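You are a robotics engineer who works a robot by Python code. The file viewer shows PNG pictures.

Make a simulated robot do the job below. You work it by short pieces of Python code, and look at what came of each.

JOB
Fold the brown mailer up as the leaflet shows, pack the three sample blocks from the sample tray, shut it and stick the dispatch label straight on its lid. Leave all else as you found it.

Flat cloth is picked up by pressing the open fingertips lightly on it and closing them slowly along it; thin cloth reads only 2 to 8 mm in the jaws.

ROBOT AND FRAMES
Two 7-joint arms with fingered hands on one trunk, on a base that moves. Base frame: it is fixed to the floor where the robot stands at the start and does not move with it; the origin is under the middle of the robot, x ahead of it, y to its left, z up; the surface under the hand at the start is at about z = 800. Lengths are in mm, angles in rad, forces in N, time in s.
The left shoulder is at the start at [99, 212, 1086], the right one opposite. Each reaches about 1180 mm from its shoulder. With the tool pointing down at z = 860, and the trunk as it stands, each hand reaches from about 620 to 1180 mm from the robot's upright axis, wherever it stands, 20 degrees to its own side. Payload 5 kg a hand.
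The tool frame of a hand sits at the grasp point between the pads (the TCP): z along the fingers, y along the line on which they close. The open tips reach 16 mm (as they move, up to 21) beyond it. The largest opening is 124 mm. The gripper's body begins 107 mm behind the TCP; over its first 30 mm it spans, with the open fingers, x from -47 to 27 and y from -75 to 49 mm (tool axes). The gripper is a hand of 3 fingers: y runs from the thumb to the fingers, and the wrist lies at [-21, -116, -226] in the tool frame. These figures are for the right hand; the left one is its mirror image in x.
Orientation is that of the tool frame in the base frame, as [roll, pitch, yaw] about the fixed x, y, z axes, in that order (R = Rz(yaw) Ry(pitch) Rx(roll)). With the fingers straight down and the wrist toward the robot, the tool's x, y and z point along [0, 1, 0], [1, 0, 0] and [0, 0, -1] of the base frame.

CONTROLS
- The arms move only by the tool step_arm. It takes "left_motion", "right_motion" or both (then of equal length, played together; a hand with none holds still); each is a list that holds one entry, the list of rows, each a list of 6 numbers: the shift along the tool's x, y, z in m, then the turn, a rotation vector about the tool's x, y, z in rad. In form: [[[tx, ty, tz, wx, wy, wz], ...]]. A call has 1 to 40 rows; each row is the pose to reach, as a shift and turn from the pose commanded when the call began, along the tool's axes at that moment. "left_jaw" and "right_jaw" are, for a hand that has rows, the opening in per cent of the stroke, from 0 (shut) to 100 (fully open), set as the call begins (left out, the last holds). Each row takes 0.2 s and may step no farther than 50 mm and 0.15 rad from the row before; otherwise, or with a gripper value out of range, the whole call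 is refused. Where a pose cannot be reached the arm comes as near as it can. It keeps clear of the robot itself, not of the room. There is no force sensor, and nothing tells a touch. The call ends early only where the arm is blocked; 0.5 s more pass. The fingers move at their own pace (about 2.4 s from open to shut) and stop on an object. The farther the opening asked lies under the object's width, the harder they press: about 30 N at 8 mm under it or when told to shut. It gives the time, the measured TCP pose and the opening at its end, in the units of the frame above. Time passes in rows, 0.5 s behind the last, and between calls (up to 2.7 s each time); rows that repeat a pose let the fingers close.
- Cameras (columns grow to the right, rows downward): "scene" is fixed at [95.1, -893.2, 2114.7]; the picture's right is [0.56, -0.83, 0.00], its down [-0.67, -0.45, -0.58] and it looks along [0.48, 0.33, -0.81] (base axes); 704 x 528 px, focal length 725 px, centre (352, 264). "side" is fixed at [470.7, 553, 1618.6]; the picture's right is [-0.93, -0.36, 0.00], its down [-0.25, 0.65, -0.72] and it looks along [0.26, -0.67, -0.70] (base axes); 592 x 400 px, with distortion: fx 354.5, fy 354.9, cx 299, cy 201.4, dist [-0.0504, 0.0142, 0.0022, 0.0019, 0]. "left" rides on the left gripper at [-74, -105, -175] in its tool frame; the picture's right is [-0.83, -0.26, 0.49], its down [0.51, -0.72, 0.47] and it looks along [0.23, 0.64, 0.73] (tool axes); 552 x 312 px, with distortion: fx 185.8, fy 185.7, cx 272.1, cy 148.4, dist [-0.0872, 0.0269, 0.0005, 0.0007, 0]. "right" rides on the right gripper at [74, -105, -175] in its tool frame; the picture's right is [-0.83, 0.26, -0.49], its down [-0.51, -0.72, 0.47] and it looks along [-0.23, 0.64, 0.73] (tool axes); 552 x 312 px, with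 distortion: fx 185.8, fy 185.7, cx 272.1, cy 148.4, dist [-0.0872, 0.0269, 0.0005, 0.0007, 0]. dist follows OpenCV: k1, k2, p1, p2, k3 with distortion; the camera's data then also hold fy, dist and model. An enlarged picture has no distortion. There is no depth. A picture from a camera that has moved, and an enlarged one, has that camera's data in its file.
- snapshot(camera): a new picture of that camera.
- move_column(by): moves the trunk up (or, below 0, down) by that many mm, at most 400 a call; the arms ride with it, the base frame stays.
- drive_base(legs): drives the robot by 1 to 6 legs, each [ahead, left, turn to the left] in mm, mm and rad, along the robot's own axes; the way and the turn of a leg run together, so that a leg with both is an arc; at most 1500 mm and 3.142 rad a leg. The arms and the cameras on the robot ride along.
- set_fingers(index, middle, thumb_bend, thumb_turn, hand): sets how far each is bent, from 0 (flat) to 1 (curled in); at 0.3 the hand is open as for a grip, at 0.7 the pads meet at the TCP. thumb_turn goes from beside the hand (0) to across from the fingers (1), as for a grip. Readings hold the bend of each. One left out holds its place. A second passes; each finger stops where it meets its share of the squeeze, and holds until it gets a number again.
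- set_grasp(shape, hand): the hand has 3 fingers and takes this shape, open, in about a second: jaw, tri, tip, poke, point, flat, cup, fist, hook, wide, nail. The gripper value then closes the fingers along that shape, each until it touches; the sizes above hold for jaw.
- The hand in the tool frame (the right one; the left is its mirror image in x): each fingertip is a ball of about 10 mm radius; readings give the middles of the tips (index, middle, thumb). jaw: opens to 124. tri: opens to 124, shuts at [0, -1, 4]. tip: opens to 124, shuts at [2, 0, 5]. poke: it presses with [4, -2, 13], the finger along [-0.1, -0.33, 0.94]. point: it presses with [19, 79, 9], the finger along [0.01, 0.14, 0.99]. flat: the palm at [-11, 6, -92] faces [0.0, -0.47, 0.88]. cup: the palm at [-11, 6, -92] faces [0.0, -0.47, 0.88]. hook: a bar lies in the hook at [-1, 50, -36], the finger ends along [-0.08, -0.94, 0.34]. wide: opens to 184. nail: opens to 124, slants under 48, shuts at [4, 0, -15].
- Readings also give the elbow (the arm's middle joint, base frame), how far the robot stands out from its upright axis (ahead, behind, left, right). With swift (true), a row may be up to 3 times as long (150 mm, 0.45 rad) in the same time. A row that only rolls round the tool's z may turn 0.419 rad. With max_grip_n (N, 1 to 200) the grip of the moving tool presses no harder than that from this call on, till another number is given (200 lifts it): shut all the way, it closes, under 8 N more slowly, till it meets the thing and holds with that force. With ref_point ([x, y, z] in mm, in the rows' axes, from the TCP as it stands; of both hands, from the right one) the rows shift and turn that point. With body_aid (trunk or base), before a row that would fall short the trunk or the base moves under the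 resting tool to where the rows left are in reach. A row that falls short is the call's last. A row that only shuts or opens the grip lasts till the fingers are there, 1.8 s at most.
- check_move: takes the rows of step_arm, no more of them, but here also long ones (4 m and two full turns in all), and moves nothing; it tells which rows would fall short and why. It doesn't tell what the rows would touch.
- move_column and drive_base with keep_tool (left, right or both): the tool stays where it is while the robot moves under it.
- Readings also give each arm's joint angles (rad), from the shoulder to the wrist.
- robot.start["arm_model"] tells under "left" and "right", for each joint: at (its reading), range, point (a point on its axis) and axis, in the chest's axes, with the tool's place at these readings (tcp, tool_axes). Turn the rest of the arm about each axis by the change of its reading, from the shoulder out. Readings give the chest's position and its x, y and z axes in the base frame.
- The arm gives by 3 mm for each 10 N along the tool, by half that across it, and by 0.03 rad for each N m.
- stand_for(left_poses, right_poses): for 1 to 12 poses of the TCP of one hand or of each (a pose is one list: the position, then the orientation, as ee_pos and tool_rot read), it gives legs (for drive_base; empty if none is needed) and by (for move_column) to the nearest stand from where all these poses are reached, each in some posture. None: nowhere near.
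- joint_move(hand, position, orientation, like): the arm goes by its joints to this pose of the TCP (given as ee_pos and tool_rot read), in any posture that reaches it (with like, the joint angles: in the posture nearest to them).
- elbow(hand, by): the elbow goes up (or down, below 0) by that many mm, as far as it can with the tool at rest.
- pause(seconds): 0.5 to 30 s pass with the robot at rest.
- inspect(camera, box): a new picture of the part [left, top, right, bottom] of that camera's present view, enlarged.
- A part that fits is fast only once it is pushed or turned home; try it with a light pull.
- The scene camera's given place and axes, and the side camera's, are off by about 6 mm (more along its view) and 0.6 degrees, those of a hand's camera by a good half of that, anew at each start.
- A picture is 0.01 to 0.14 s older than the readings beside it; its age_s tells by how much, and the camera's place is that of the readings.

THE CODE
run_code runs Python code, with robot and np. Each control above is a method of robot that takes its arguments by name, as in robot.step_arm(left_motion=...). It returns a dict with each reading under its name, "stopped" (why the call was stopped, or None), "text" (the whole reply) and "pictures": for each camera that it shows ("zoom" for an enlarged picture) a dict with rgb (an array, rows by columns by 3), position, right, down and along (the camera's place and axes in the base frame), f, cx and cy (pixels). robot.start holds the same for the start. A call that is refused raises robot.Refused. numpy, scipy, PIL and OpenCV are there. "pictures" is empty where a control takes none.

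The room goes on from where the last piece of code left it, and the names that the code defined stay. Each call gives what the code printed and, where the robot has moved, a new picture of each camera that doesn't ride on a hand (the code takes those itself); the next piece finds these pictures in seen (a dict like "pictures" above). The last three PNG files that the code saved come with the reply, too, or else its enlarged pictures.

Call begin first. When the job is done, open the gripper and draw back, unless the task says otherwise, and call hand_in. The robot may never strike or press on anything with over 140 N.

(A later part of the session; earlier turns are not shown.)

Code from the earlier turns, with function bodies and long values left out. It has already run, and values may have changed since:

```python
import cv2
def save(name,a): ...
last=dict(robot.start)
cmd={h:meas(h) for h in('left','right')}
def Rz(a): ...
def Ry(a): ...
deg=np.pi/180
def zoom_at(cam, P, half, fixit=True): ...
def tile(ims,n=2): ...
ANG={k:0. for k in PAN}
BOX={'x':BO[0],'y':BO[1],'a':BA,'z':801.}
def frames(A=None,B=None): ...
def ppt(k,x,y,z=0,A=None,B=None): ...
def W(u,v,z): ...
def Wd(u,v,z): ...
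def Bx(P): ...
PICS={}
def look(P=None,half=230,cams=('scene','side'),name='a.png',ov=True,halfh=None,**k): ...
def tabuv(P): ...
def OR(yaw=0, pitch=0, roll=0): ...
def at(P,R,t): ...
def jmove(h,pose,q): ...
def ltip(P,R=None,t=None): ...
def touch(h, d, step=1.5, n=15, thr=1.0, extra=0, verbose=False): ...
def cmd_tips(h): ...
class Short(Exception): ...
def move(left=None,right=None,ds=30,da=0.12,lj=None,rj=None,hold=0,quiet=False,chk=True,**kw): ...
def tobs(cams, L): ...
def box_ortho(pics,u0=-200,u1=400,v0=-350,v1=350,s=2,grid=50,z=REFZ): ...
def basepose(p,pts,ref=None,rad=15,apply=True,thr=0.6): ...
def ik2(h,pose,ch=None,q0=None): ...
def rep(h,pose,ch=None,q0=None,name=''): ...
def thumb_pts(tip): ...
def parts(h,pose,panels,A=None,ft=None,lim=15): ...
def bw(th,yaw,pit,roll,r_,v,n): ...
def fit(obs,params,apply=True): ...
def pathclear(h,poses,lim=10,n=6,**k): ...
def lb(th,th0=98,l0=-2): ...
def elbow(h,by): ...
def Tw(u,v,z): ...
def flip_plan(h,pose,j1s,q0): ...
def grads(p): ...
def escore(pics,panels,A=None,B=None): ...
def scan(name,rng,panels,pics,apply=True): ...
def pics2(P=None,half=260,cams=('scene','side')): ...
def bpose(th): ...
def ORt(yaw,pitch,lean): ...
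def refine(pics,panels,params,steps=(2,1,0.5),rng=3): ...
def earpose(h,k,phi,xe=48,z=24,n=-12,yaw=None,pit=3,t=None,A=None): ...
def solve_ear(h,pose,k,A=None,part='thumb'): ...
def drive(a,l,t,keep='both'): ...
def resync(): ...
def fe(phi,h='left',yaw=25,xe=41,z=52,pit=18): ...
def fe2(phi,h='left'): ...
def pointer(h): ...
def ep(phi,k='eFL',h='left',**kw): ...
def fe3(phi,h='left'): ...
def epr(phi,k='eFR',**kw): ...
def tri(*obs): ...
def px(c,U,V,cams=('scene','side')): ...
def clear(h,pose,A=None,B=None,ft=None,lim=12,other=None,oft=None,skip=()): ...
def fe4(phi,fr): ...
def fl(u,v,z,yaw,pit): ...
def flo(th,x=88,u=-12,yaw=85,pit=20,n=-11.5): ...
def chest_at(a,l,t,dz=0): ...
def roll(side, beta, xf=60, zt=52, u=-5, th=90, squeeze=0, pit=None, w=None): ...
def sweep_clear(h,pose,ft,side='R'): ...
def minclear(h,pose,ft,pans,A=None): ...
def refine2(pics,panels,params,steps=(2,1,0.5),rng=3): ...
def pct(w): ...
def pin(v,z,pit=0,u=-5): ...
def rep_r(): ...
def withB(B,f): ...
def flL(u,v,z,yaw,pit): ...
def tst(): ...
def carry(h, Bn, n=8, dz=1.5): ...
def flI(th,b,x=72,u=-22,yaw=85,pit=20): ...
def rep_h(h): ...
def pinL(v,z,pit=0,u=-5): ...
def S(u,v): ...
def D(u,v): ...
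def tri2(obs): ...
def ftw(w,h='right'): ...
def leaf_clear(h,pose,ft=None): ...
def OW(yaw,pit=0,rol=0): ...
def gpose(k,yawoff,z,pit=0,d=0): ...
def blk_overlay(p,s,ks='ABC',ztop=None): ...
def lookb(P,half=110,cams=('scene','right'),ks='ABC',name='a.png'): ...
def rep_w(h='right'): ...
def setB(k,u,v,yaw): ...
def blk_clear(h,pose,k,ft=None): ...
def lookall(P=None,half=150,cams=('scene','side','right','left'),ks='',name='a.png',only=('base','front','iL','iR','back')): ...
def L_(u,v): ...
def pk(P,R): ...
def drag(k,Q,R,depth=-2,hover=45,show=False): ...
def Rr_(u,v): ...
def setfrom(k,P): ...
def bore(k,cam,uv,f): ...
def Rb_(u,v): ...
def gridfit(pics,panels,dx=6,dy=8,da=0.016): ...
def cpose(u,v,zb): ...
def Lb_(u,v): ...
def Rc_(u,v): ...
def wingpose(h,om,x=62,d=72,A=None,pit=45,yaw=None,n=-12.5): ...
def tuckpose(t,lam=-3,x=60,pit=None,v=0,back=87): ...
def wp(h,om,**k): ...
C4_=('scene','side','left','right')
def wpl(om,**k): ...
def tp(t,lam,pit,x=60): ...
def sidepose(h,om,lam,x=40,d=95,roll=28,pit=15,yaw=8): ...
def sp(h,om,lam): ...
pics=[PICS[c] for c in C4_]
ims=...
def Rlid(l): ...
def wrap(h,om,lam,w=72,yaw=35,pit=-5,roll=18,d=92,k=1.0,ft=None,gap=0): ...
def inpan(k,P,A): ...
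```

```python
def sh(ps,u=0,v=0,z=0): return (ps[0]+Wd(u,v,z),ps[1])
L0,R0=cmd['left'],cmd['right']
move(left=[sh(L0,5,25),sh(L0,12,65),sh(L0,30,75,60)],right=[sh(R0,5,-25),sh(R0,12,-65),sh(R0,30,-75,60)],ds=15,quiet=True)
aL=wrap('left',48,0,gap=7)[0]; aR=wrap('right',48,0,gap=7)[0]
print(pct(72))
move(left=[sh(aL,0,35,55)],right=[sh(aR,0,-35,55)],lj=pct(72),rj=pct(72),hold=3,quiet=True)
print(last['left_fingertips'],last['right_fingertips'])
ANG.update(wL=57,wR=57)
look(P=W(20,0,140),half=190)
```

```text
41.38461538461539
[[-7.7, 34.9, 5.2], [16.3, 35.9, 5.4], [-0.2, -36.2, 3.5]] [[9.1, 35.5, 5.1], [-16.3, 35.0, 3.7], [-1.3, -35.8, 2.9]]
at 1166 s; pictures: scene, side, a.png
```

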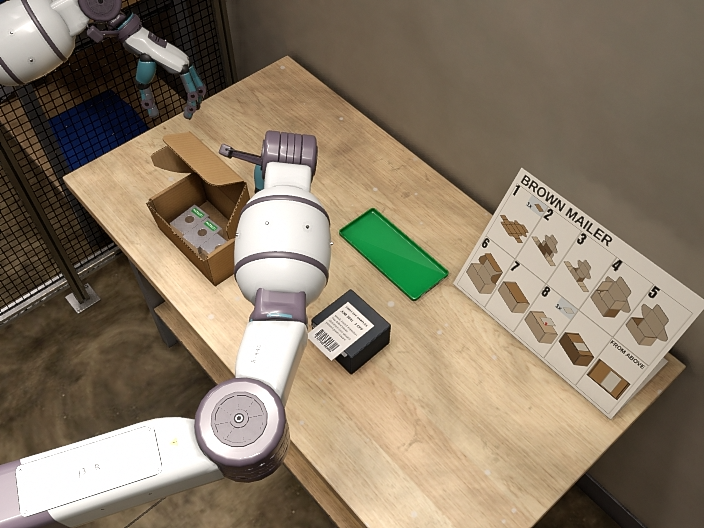

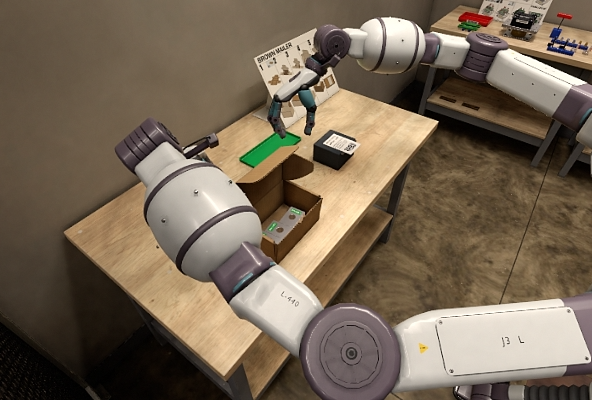

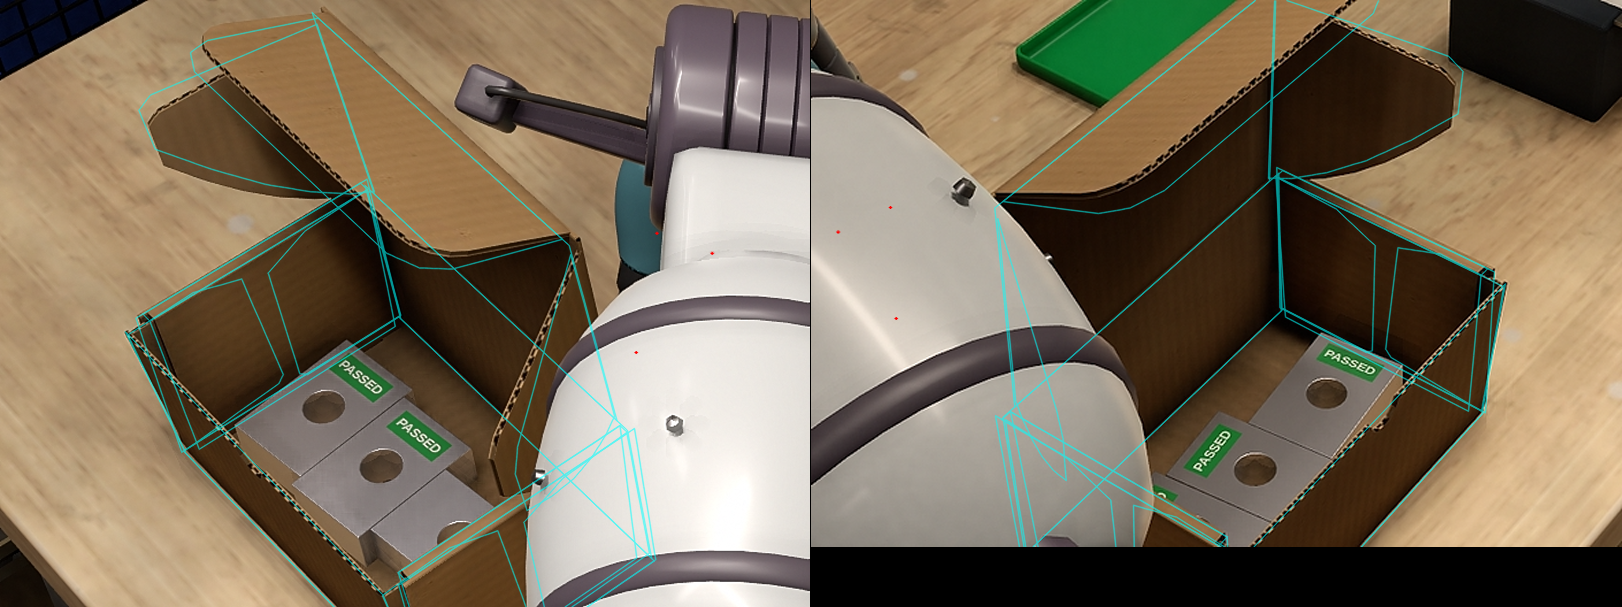

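```python
P2=[PICS['scene'],PICS['side']]
print(scan('lid',np.arange(-4,10,.5),['lid'],P2),scan('tuck',np.arange(45,75,.5),['tuck'],P2),scan('wL',np.arange(50,80,.5),['wL'],P2),scan('wR',np.arange(50,80,.5),['wR'],P2))
refine2(P2,['lid','tuck','wL','wR'],['lid','tuck','wL','wR'])
aL=wrap('left',54,0,gap=8)[0]; aR=wrap('right',54,0,gap=8)[0]
for h,a in(('left',aL),('right',aR)):
    print(h,[parts(h,p,['wL','wR','lid','tuck'],None,ftw(72,h)) for p in (sh(a,0,0,55),sh(a,0,0,25),a)])
move(left=[sh(aL,0,8,45),aL],right=[sh(aR,0,-8,45),aR],ds=20)
lookall(P=W(30,0,150),half=190,only=('base','front','iL','iR','back','lid','tuck','wL','wR'))
```

```text
(0.0, np.float64(3.3)) (63.0, np.float64(4.12)) (68.0, np.float64(2.49)) (67.0, np.float64(2.58))
{'lid': 0.0, 'tuck': 63.0, 'wL': 68.0, 'wR': 67.0}
left [{'lid:index3': 14, 'tuck:index3': 14}, {'wL:index3': 13, 'wL:thumb3': 14, 'lid:index3': 10}, {'wL:index3': 12, 'wL:thumb3': 12, 'lid:index3': 10}]
right [{'lid:index3': 13, 'tuck:index3': 13}, {'wR:index3': 12, 'wR:thumb3': 13, 'lid:index3': 10}, {'wR:index3': 12, 'wR:thumb3': 12, 'lid:index3': 9}]
left TCP(box) [ 62.2 115.2 194.7] err [ 1.   0.3 -1.4] [-0. -0. -0.] w 47.8 elbow [477.6, 355.9, 1147.6]
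right TCP(box) [  60.7 -114.7  196.8] err [-0.6  0.2  0.7] [-0. -0.  0.] w 50.7 elbow [361.1, -548.6, 1192.7]
at 1167 s; pictures: scene, side, a.png
```

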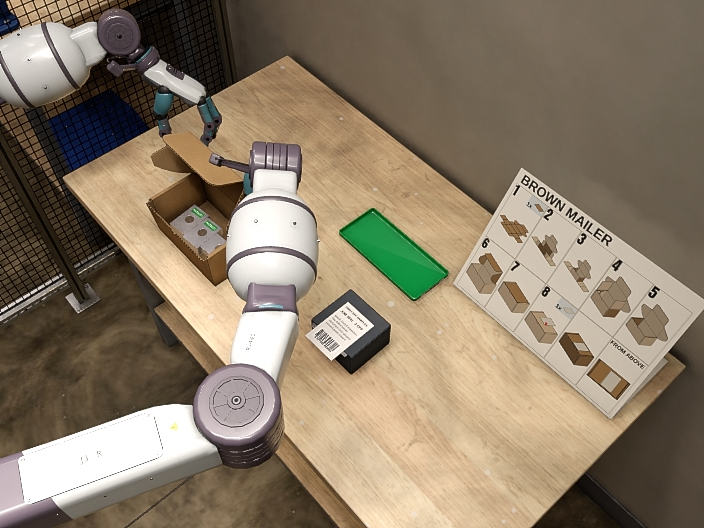

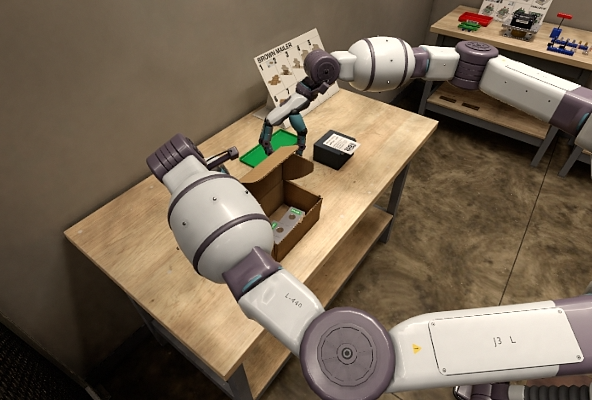

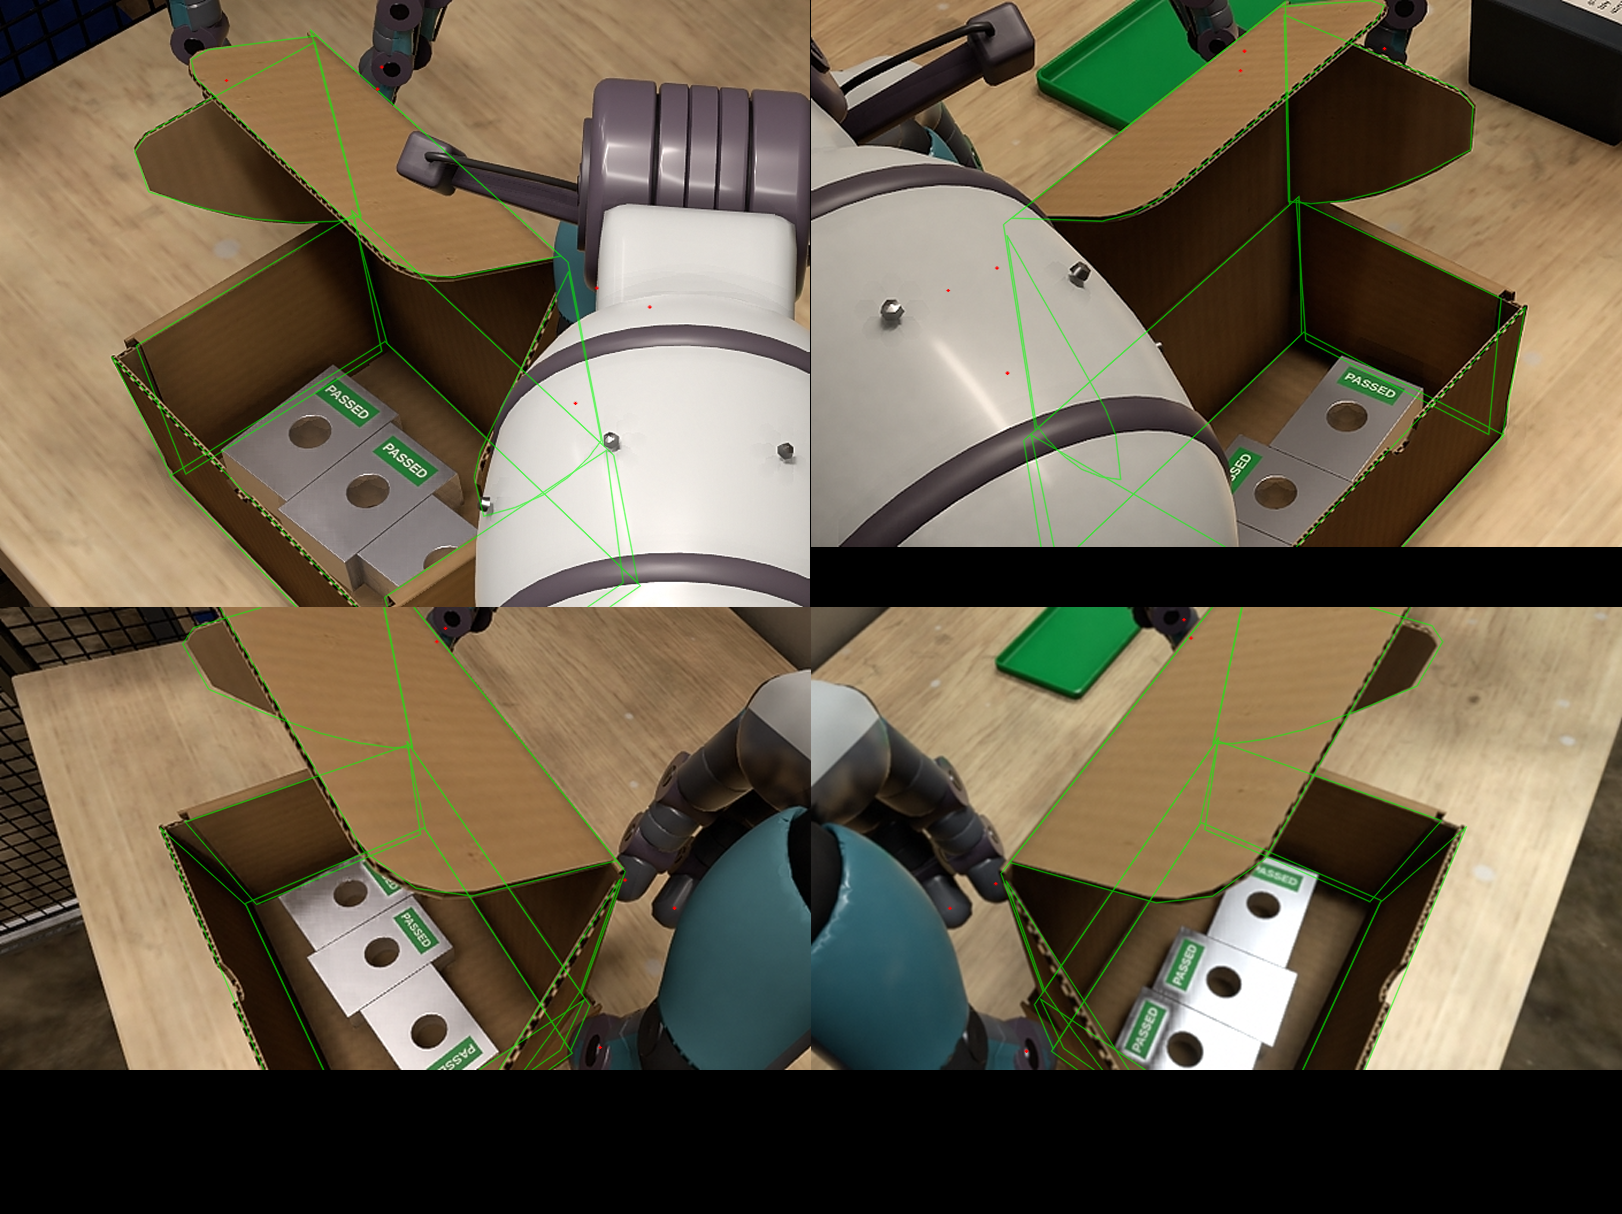

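```python
seq=[(66,0,6),(78,0,4),(92,0,2),(92,5,0),(92,10,0)]
move(left=[wrap('left',o,l,gap=g)[0] for o,l,g in seq],right=[wrap('right',o,l,gap=g)[0] for o,l,g in seq],ds=6,da=0.05)
ANG.update(wL=92,wR=92,lid=10)
print(last['left_fingertips'],last['right_fingertips'])
ALLP=('base','front','iL','iR','back','lid','tuck','wL','wR')
lookall(P=W(20,0,140),half=180,only=ALLP)
```

```text
left TCP(box) [ 37.9  85.1 192.2] err [ 0.1 -1.1 -0.3] [ 0.  0. -0.] w 50.9 elbow [453.8, 403.3, 1131.4]
right TCP(box) [ 37.6 -87.2 192.3] err [-0.2 -1.  -0.2] [0.01 0.   0.  ] w 52.1 elbow [347.5, -568.5, 1197.9]
[[-7.7, 35.6, 5.0], [16.3, 35.9, 5.4], [-0.2, -36.2, 3.5]] [[8.7, 35.8, 4.7], [-16.3, 35.0, 3.7], [0.8, -35.6, 2.6]]
at 1170 s; pictures: scene, side, a.png
```

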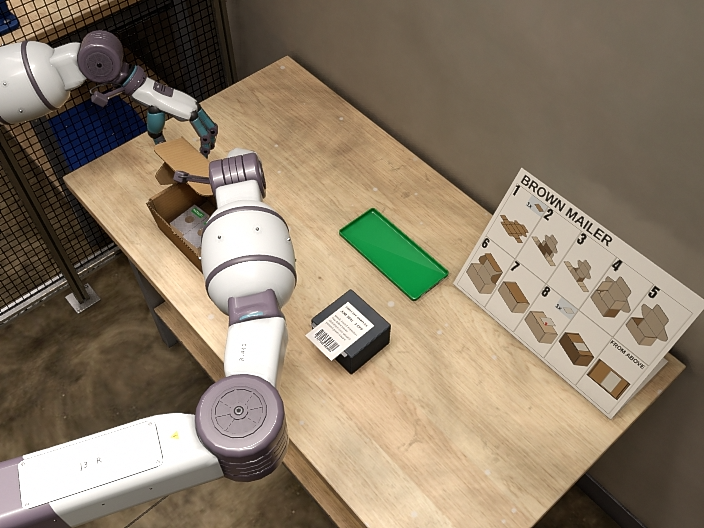

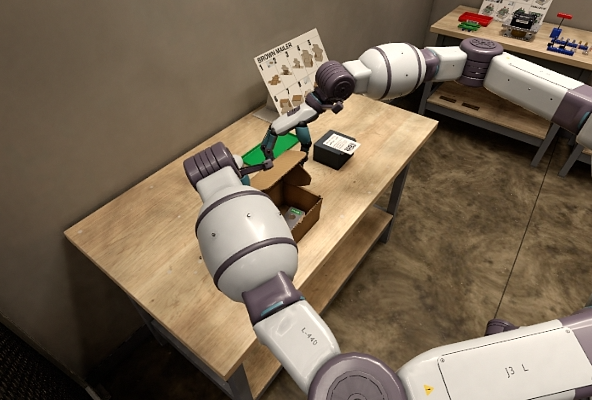

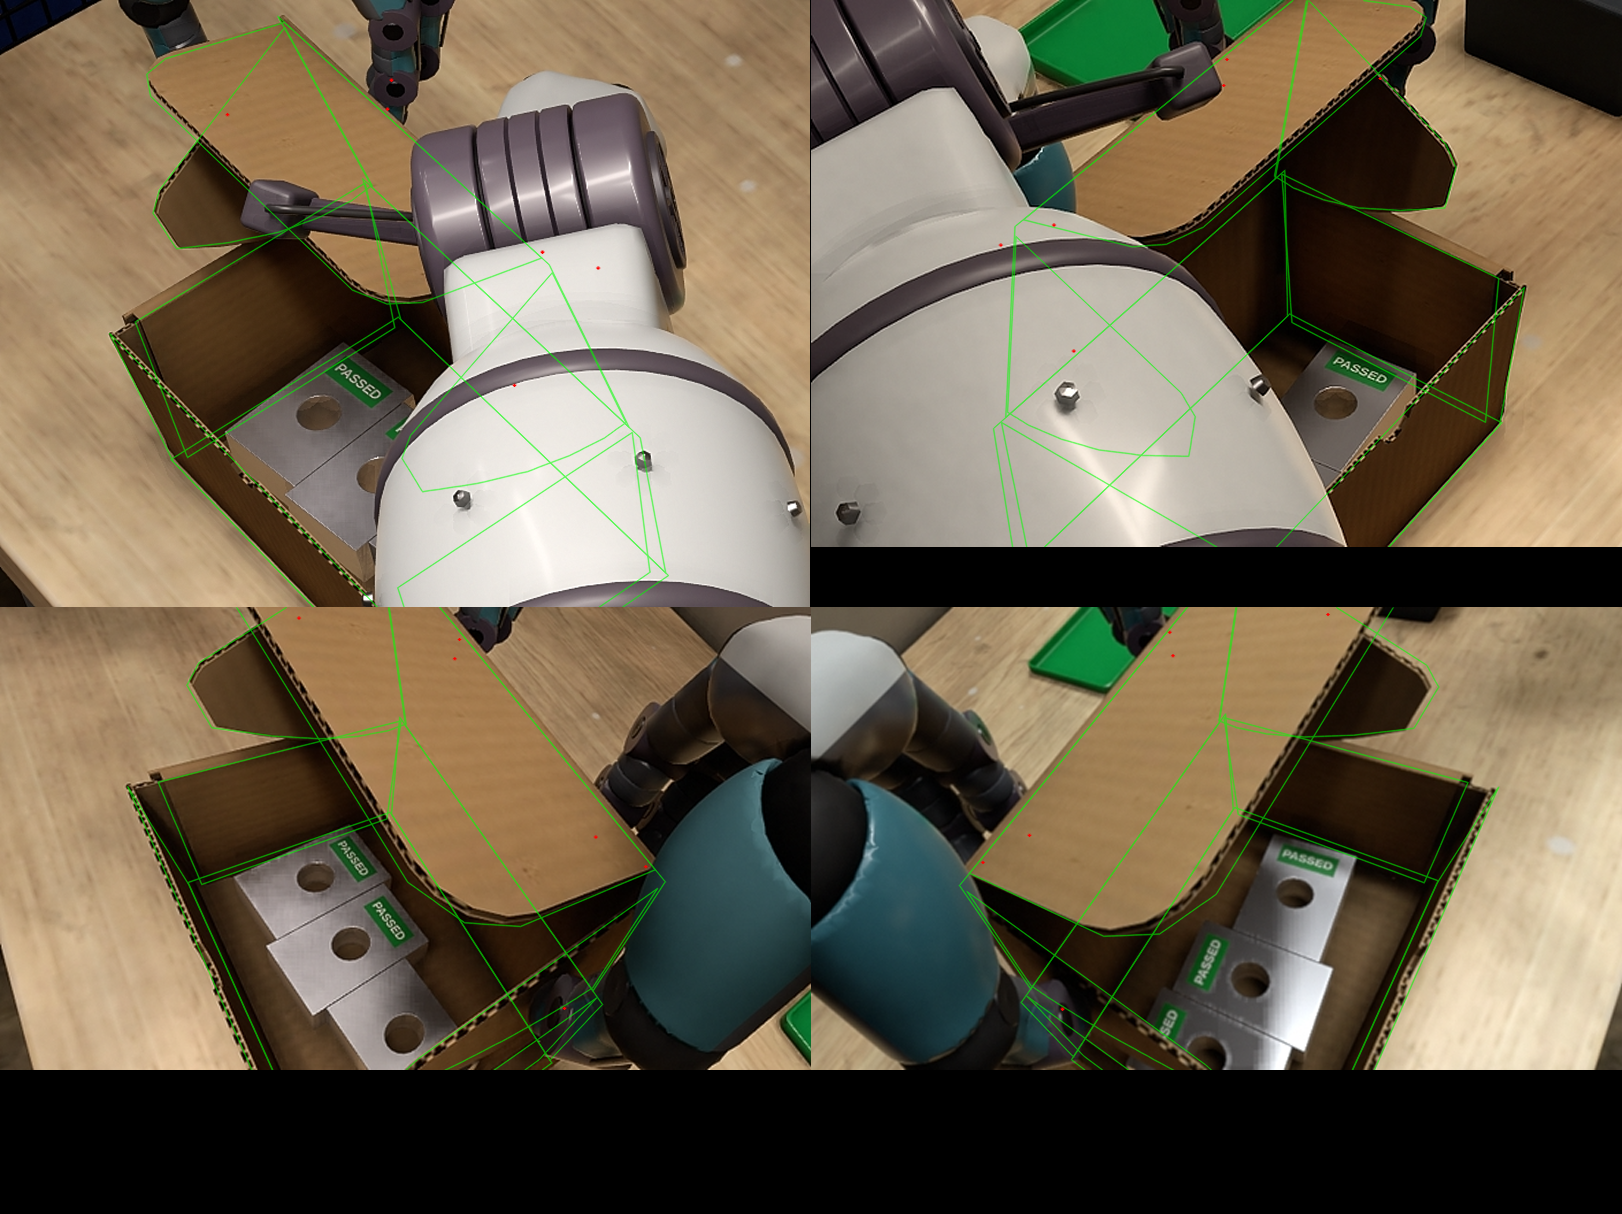

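```python
P4=[PICS[c] for c in('scene','side','right','left')]
refine2(P4,['lid','tuck','wL','wR'],['lid','wL','wR'],steps=(1,.5))
seq=[12,16,20,24,27]
move(left=[wrap('left',92.5,l)[0] for l in seq],right=[wrap('right',94,l)[0] for l in seq],ds=5,da=0.04)
ANG.update(wL=92,wR=92,lid=26)
print(last['left_fingertips'],last['right_fingertips'])
lookall(P=W(0,0,130),half=170,only=ALLP)
```

```text
{'lid': 9.0, 'wL': 94.5, 'wR': 95.0}
left TCP(box) [ 14.5  85.8 180.5] err [ 1.4 -0.3  0.2] [ 0. -0.  0.] w 50.9 elbow [400.4, 465.4, 1109.6]
right TCP(box) [ 12.3 -86.1 180.9] err [-1.  -1.2  0.6] [ 0.  0. -0.] w 51.9 elbow [319.1, -596.8, 1178.5]
[[-8.0, 34.4, 4.4], [16.3, 35.9, 5.4], [0.3, -36.9, 5.2]] [[8.2, 36.3, 5.5], [-16.3, 35.0, 3.7], [0.8, -35.6, 2.6]]
at 1173 s; pictures: scene, side, a.png
```

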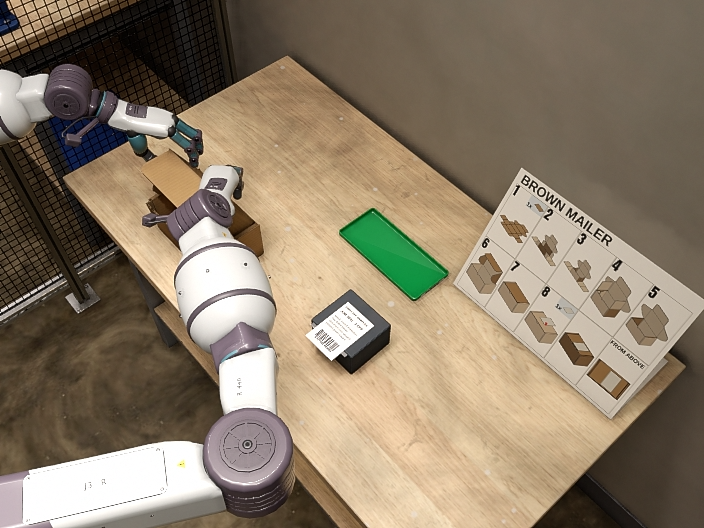

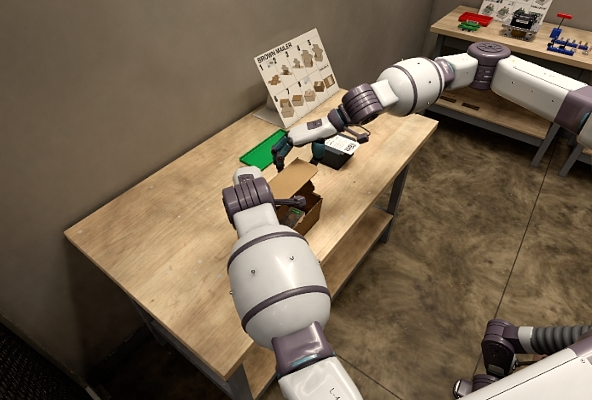

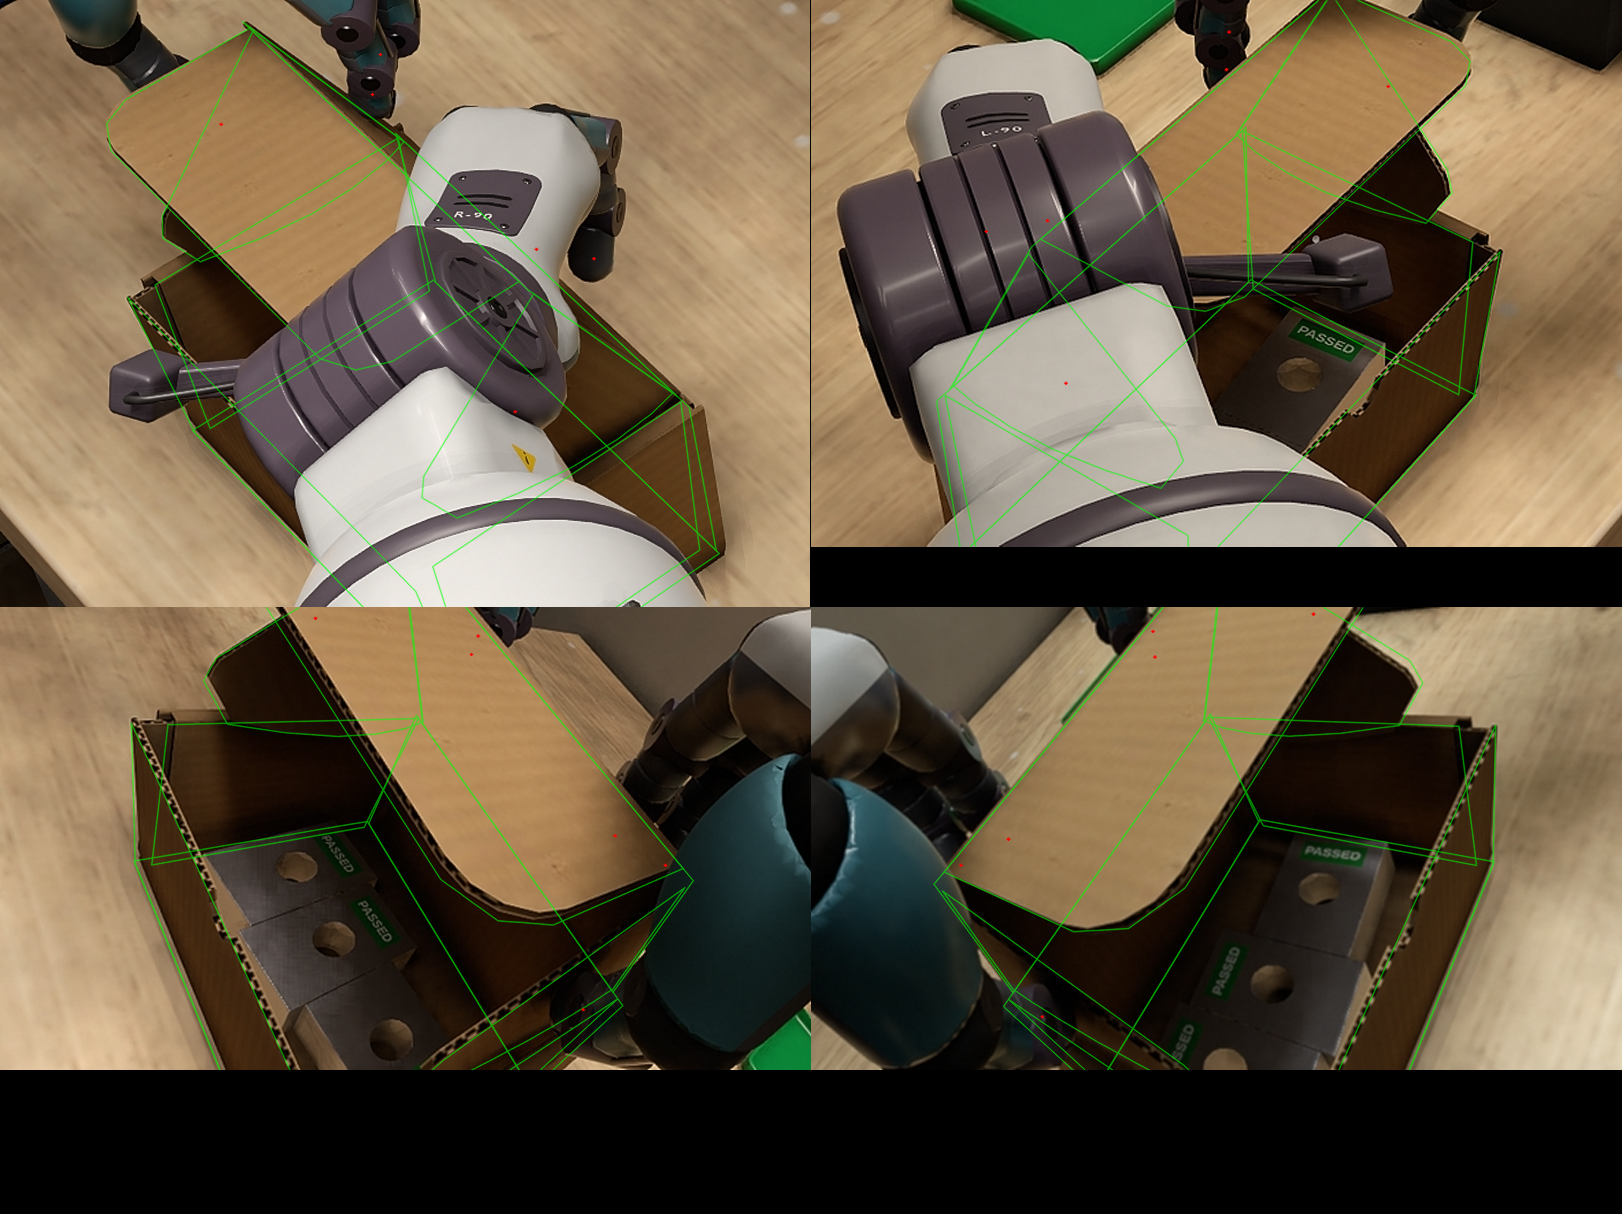

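```python
seq=[30,34,38,42,46]
move(left=[wrap('left',92,l)[0] for l in seq],right=[wrap('right',93,l)[0] for l in seq],ds=5,da=0.04)
ANG.update(wL=91,wR=91,lid=45)
print(last['left_fingertips'],last['right_fingertips'])
lookall(P=W(-10,0,125),half=170,only=ALLP)
```

```text
left TCP(box) [ -7.8  85.7 159.2] err [ 0.9 -0.7  0.3] [ 0. -0.  0.] w 51.8 elbow [348.9, 505.1, 1083.5]
right TCP(box) [ -8.6 -85.8 160.3] err [ 0.1 -0.4  1.4] [ 0.    0.   -0.01] w 52.6 elbow [291.8, -611.8, 1111.7]
[[-8.7, 34.9, 4.0], [16.3, 35.9, 5.4], [0.5, -36.7, 3.0]] [[9.0, 35.4, 4.0], [-16.3, 35.0, 3.7], [0.8, -35.6, 2.6]]
at 1175 s; pictures: scene, side, a.png
```

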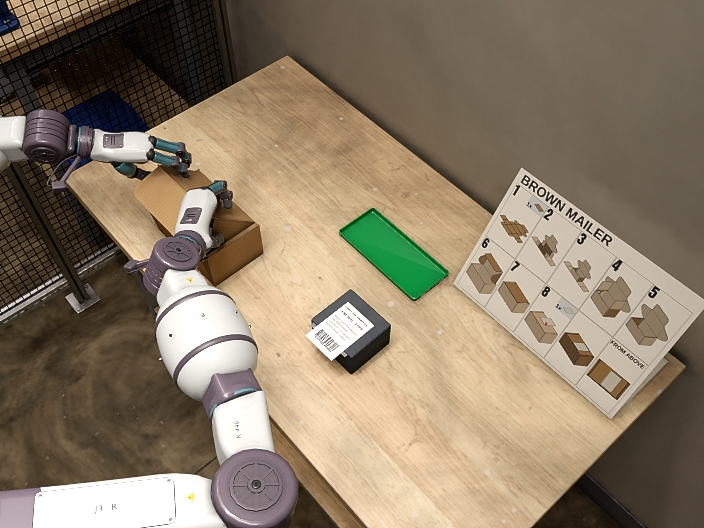

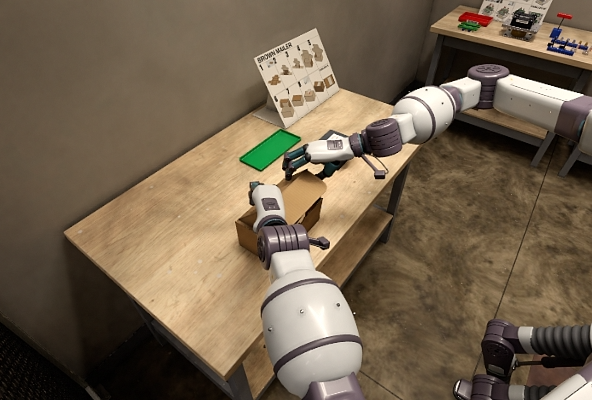

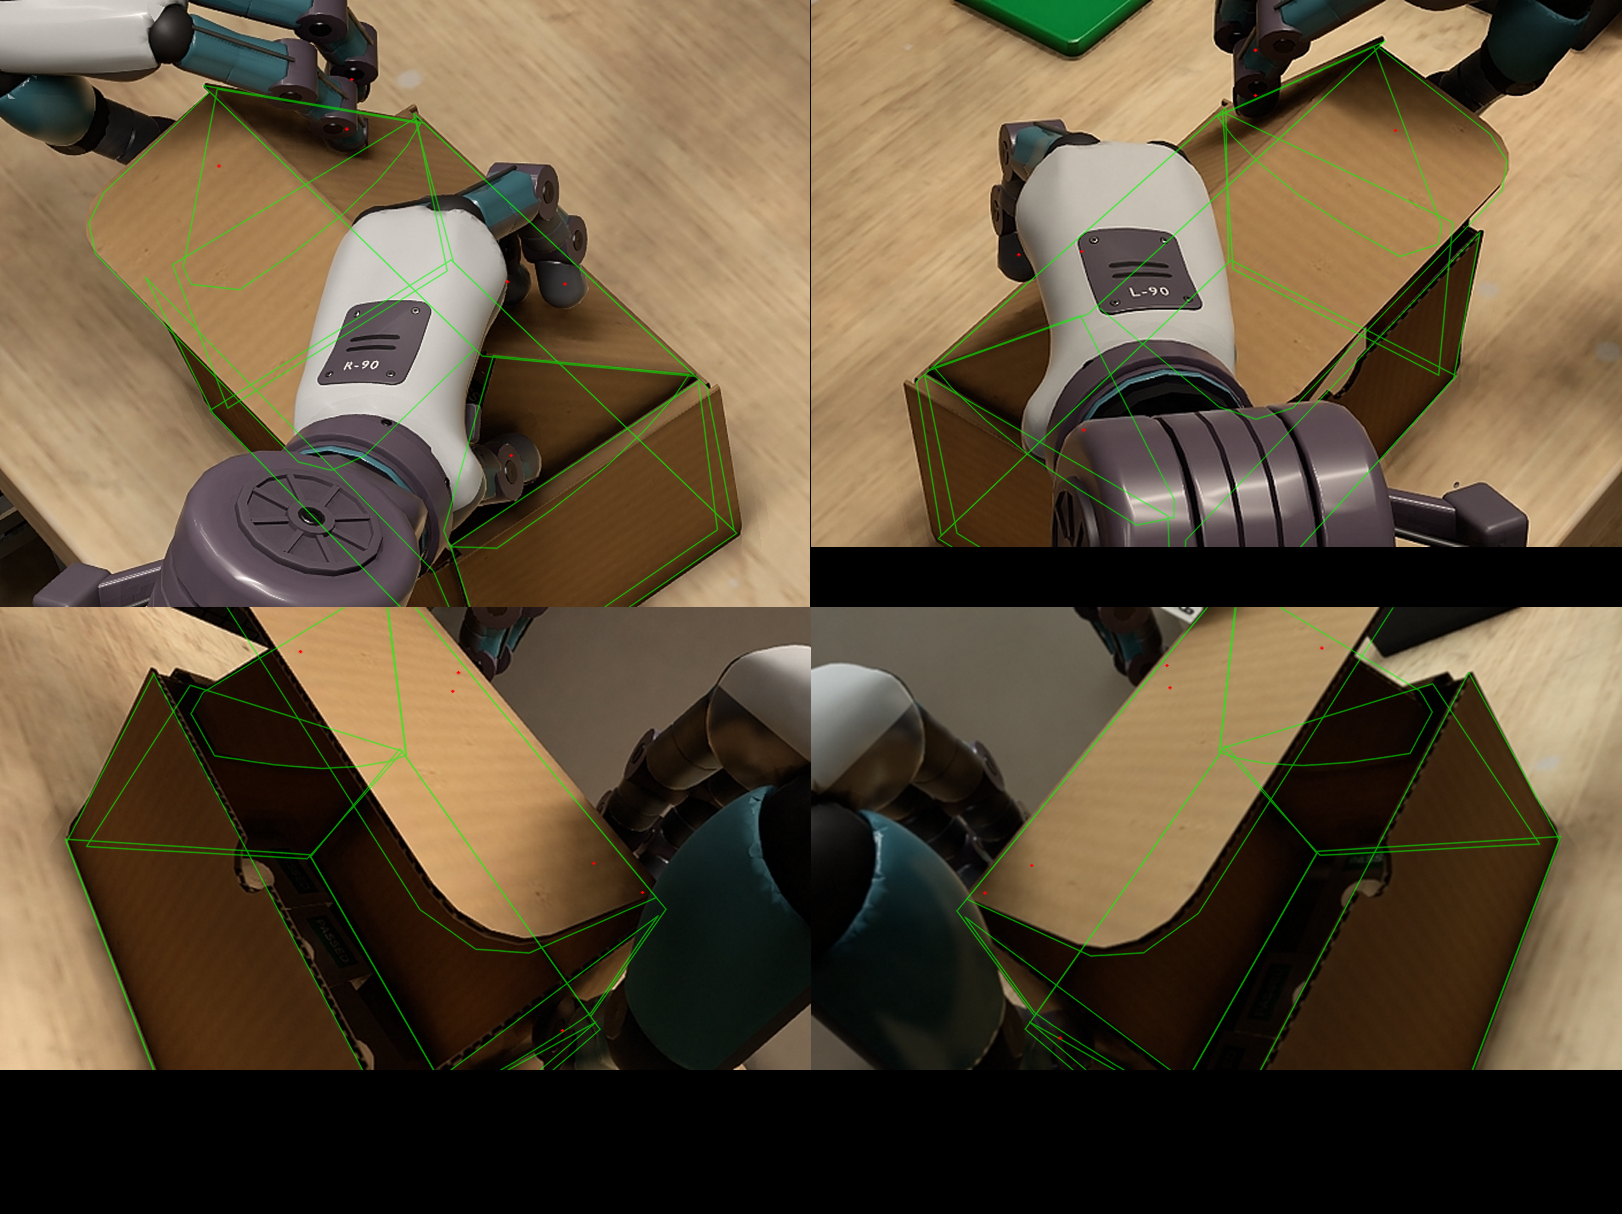

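```python
from scipy.optimize import brentq
def strad(t,lam,w=70,d=100,v=-20,gap=0,yaw=0):
    ft=ftw(w); A={'back':90.5,'lid':lam,'tuck':t}; T=frames(A)
    P=ppt('lid',d,v+8,-11.3-gap,A=A)
    def f(pit):
        ps=at(P,OR(yaw,pit,0),ft[0]); return inpan('tuck',ps[0]+ps[1]@ft[2],A)[2]+11.3
    pit=brentq(f,lam-75,lam-5); return at(P,OR(yaw,pit,0),ft[0]),A,ft,pit
print(Bx(ppt('lid',100,20,0)))
for t,lam in((55,45),(63,45),(80,45),(104,45),(105,50),(106,53),(106,56),(104,60),(102,64)):
    ps,A,ft,pit=strad(t,lam)
    print(t,lam,'pit',round(pit),'TCP',Bx(ps[0]).round(0),'thumb',inpan('tuck',ps[0]+ps[1]@ft[2],A).round(0),'tip',Bx(ppt('tuck',80,0,-1.25,A=A)).round(0)[[0,2]],clear('right',ps,A,ft=ft,other=wrap('left',88,lam)[0],oft=ftw(72,'left')))
print('front top inner',Bx(ppt('front',102,0,1.25)))
for t,lam in((55,45),(104,45),(104,60)): rep('right',strad(t,lam)[0])
```

```text
[ -6.73  20.   173.75]
55 45 pit -13 TCP [-30. -20. 195.] thumb [ 37. -20. -11.] tip [-106.  182.] lid:middle3:0 tuck:thumb3:1
63 45 pit -8 TCP [-31. -20. 192.] thumb [ 38. -20. -11.] tip [-103.  171.] lid:middle3:0 tuck:thumb3:0
80 45 pit 3 TCP [-32. -20. 185.] thumb [ 42. -20. -11.] tip [-92. 150.] lid:middle3:0 tuck:thumb3:1
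104 45 pit 23 TCP [-31. -20. 173.] thumb [ 51. -20. -11.] tip [-68. 127.] lid:middle3:0 tuck:thumb3:1
105 50 pit 28 TCP [-37. -20. 164.] thumb [ 52. -20. -11.] tip [-69. 115.] lid:middle3:0 tuck:thumb3:0
106 53 pit 32 TCP [-40. -20. 158.] thumb [ 52. -20. -11.] tip [-68. 107.] lid:middle3:0 tuck:thumb3:0
106 56 pit 35 TCP [-42. -20. 152.] thumb [ 52. -20. -11.] tip [-68. 100.] lid:middle3:0 tuck:thumb3:1
104 60 pit 38 TCP [-46. -20. 146.] thumb [ 51. -20. -11.] tip [-70.  92.] front:thumb3:8 lid:middle3:0 tuck:thumb3:1
102 64 pit 40 TCP [-49. -20. 139.] thumb [ 50. -20. -11.] tip [-71.  83.] front:thumb3:0 lid:middle3:0 tuck:thumb3:0
front top inner [-74.56   0.   103.03]
         r e0 [ 2.17  0.32 -1.59  1.52  1.25 -1.46  1.3 ] elb [-251. -455.  435.] wr [-91. -41. 441.]
         r e0 [ 1.94  0.38 -1.52  1.88  0.39 -1.59  1.54] elb [-260. -483.  328.] wr [-225.  -41.  337.]
         r e0 [ 1.48  0.33 -1.22  1.95 -0.25 -1.6   1.27] elb [-329. -466.  140.] wr [-275.  -41.  254.]
at 1175 s; pictures: none, as the robot has not moved
```

```python
am=robot.start['arm_model']['right']; print([j['range'] for j in (am['joints'] if isinstance(am,dict) and 'joints' in am else am)] if True else '')
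kw=dict(w=80,d=85,v=-15,yaw=8)
for t,lam in((55,45),(63,45),(80,45),(103,45),(104,50),(105,53),(105,56),(104,60),(102,64)):
    ps,A,ft,pit=strad(t,lam,**kw)
    print(t,lam,'pit',round(pit),'TCP',Bx(ps[0]).round(0),'thumb',inpan('tuck',ps[0]+ps[1]@ft[2],A).round(0),'tip',Bx(ppt('tuck',80,0,-1.25,A=A)).round(0)[[0,2]],clear('right',ps,A,ft=ft,other=wrap('left',88,lam)[0],oft=ftw(72,'left')))
for t,lam in((55,45),(104,45),(104,60)): rep('right',strad(t,lam,**kw)[0])
```

```text
Traceback (most recent call last):
  File "code186", line 1, in <module>
    am=robot.start['arm_model']['right']; print([j['range'] for j in (am['joints'] if isinstance(am,dict) and 'joints' in am else am)] if True else '')
                                                 ~^^^^^^^^^
TypeError: string indices must be integers, not 'str'
at 1175 s; pictures: none, as the robot has not moved
```

```python
print({k:v for k,v in am.items() if 'range' in k} or list(am.keys()))
kw=dict(w=80,d=85,v=-15,yaw=8)
for t,lam in((55,45),(63,45),(80,45),(103,45),(104,50),(105,53),(105,56),(104,60),(102,64)):
    ps,A,ft,pit=strad(t,lam,**kw)
    print(t,lam,'pit',round(pit),'TCP',Bx(ps[0]).round(0),'thumb',inpan('tuck',ps[0]+ps[1]@ft[2],A).round(0),'tip',Bx(ppt('tuck',80,0,-1.25,A=A)).round(0)[[0,2]],clear('right',ps,A,ft=ft,other=wrap('left',88,lam)[0],oft=ftw(72,'left')))
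for t,lam in((55,45),(104,45),(104,60)): rep('right',strad(t,lam,**kw)[0])
```

```text
{'range': [[-1.15192, 2.96706], [-0.40143, 2.56563], [-2.56563, 2.56563], [0.03491, 2.51327], [-2.86234, 2.86234], [-2.00713, 2.00713], [-3.00197, 3.00197]]}
55 45 pit -20 TCP [-21. -20. 190.] thumb [ 31. -25. -11.] tip [-106.  182.] lid:index3:1 tuck:thumb3:0
63 45 pit -16 TCP [-22. -20. 188.] thumb [ 33. -26. -11.] tip [-103.  171.] lid:index3:1 tuck:thumb3:0
80 45 pit -7 TCP [-24. -20. 181.] thumb [ 38. -26. -11.] tip [-92. 150.] lid:index3:1 tuck:thumb3:0
103 45 pit 12 TCP [-25. -21. 168.] thumb [ 52. -26. -11.] tip [-69. 128.] lid:index3:1 tuck:thumb3:1
104 50 pit 18 TCP [-30. -20. 159.] thumb [ 53. -26. -11.] tip [-70. 115.] lid:index3:0 tuck:thumb3:0
105 53 pit 21 TCP [-33. -20. 154.] thumb [ 54. -25. -11.] tip [-69. 108.] lid:index3:1 tuck:thumb3:0
105 56 pit 24 TCP [-35. -20. 148.] thumb [ 54. -25. -11.] tip [-69. 101.] lid:index3:1 tuck:thumb3:1
104 60 pit 27 TCP [-38. -20. 142.] thumb [ 53. -25. -11.] tip [-70.  92.] front:thumb3:7 lid:index3:0 tuck:thumb3:0
102 64 pit 29 TCP [-41. -20. 135.] thumb [ 51. -25. -11.] tip [-71.  83.] front:thumb3:-1 lid:index3:0 tuck:thumb3:1
         r e0 [ 2.16  0.29 -1.57  1.39  1.37 -1.45  1.06] elb [-248. -441.  427.] wr [-48. -45. 442.]
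         r e0 [ 1.96  0.42 -1.48  1.81  0.61 -1.43  1.37] elb [-263. -499.  340.] wr [-183.  -64.  363.]
         r e0 [ 1.62  0.41 -1.27  1.94  0.1  -1.49  1.27] elb [-304. -499.  199.] wr [-240.  -70.  288.]
at 1175 s; pictures: none, as the robot has not moved
```

```python
kw=dict(w=74,d=88,v=-15,yaw=0)
move(left=wrap('left',84,46)[0],right=wrap('right',84,46)[0],ds=4,quiet=True)
r0=wrap('right',78,46,gap=8)[0]
r1=(r0[0]-r0[1][:,2]*35+Wd(0,-5,15),r0[1]); r2=(r0[0]-r0[1][:,2]*60+Wd(0,-10,60),r0[1])
s0=strad(55,45,gap=8,**kw)[0]; s1=sh(s0,0,-15,65)
A={'lid':45,'tuck':63}
for p in (r0,r1,r2,s1,s0): print(Bx(p[0]).round(),clear('right',p,A,ft=ftw(74),other=cmd['left'],oft=ftw(72,'left')))
print(pathclear('right',[r0,r1,r2,s1,s0],A=A,ft=ftw(74)))
move(right=[r0,r1,r2],ds=15,quiet=True)
move(right=[s1,sh(s0,0,0,20)],rj=pct(74),ds=25)
print(last['right_fingertips'])
lookall(P=W(-10,0,135),half=170,only=ALLP)
```

```text
[ -3. -95. 165.] lid:index3:9 wR:thumb3:9
[ -21. -107.  209.] 
[ -34. -117.  275.] 
[-17. -30. 260.] 
[-17. -15. 195.] lid:middle3:10 tuck:thumb3:4
right path: ['0.0.2 lid:index3:3 wR:thumb3:7', '0.0.3 lid:index3:4 wR:thumb3:7', '0.0.5 lid:index3:5 wR:thumb3:8', '0.0.7 lid:index3:7 wR:thumb3:8', '0.0.8 lid:index3:8 wR:thumb3:9', '0.1.0 lid:index3:9 wR:thumb3:9', '4.1.0 lid:middle3:10 tuck:thumb3:4']
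None
right TCP(box) [-17.6 -15.7 215.3] err [-0.5 -0.6  0.7] [0. 0. 0.] w 51.8 elbow [419.6, -439.1, 1220.8]
[[7.8, 35.6, 5.8], [-16.1, 35.9, 4.8], [0.0, -37.3, 3.5]]
at 1182 s; pictures: scene, side, a.png
```

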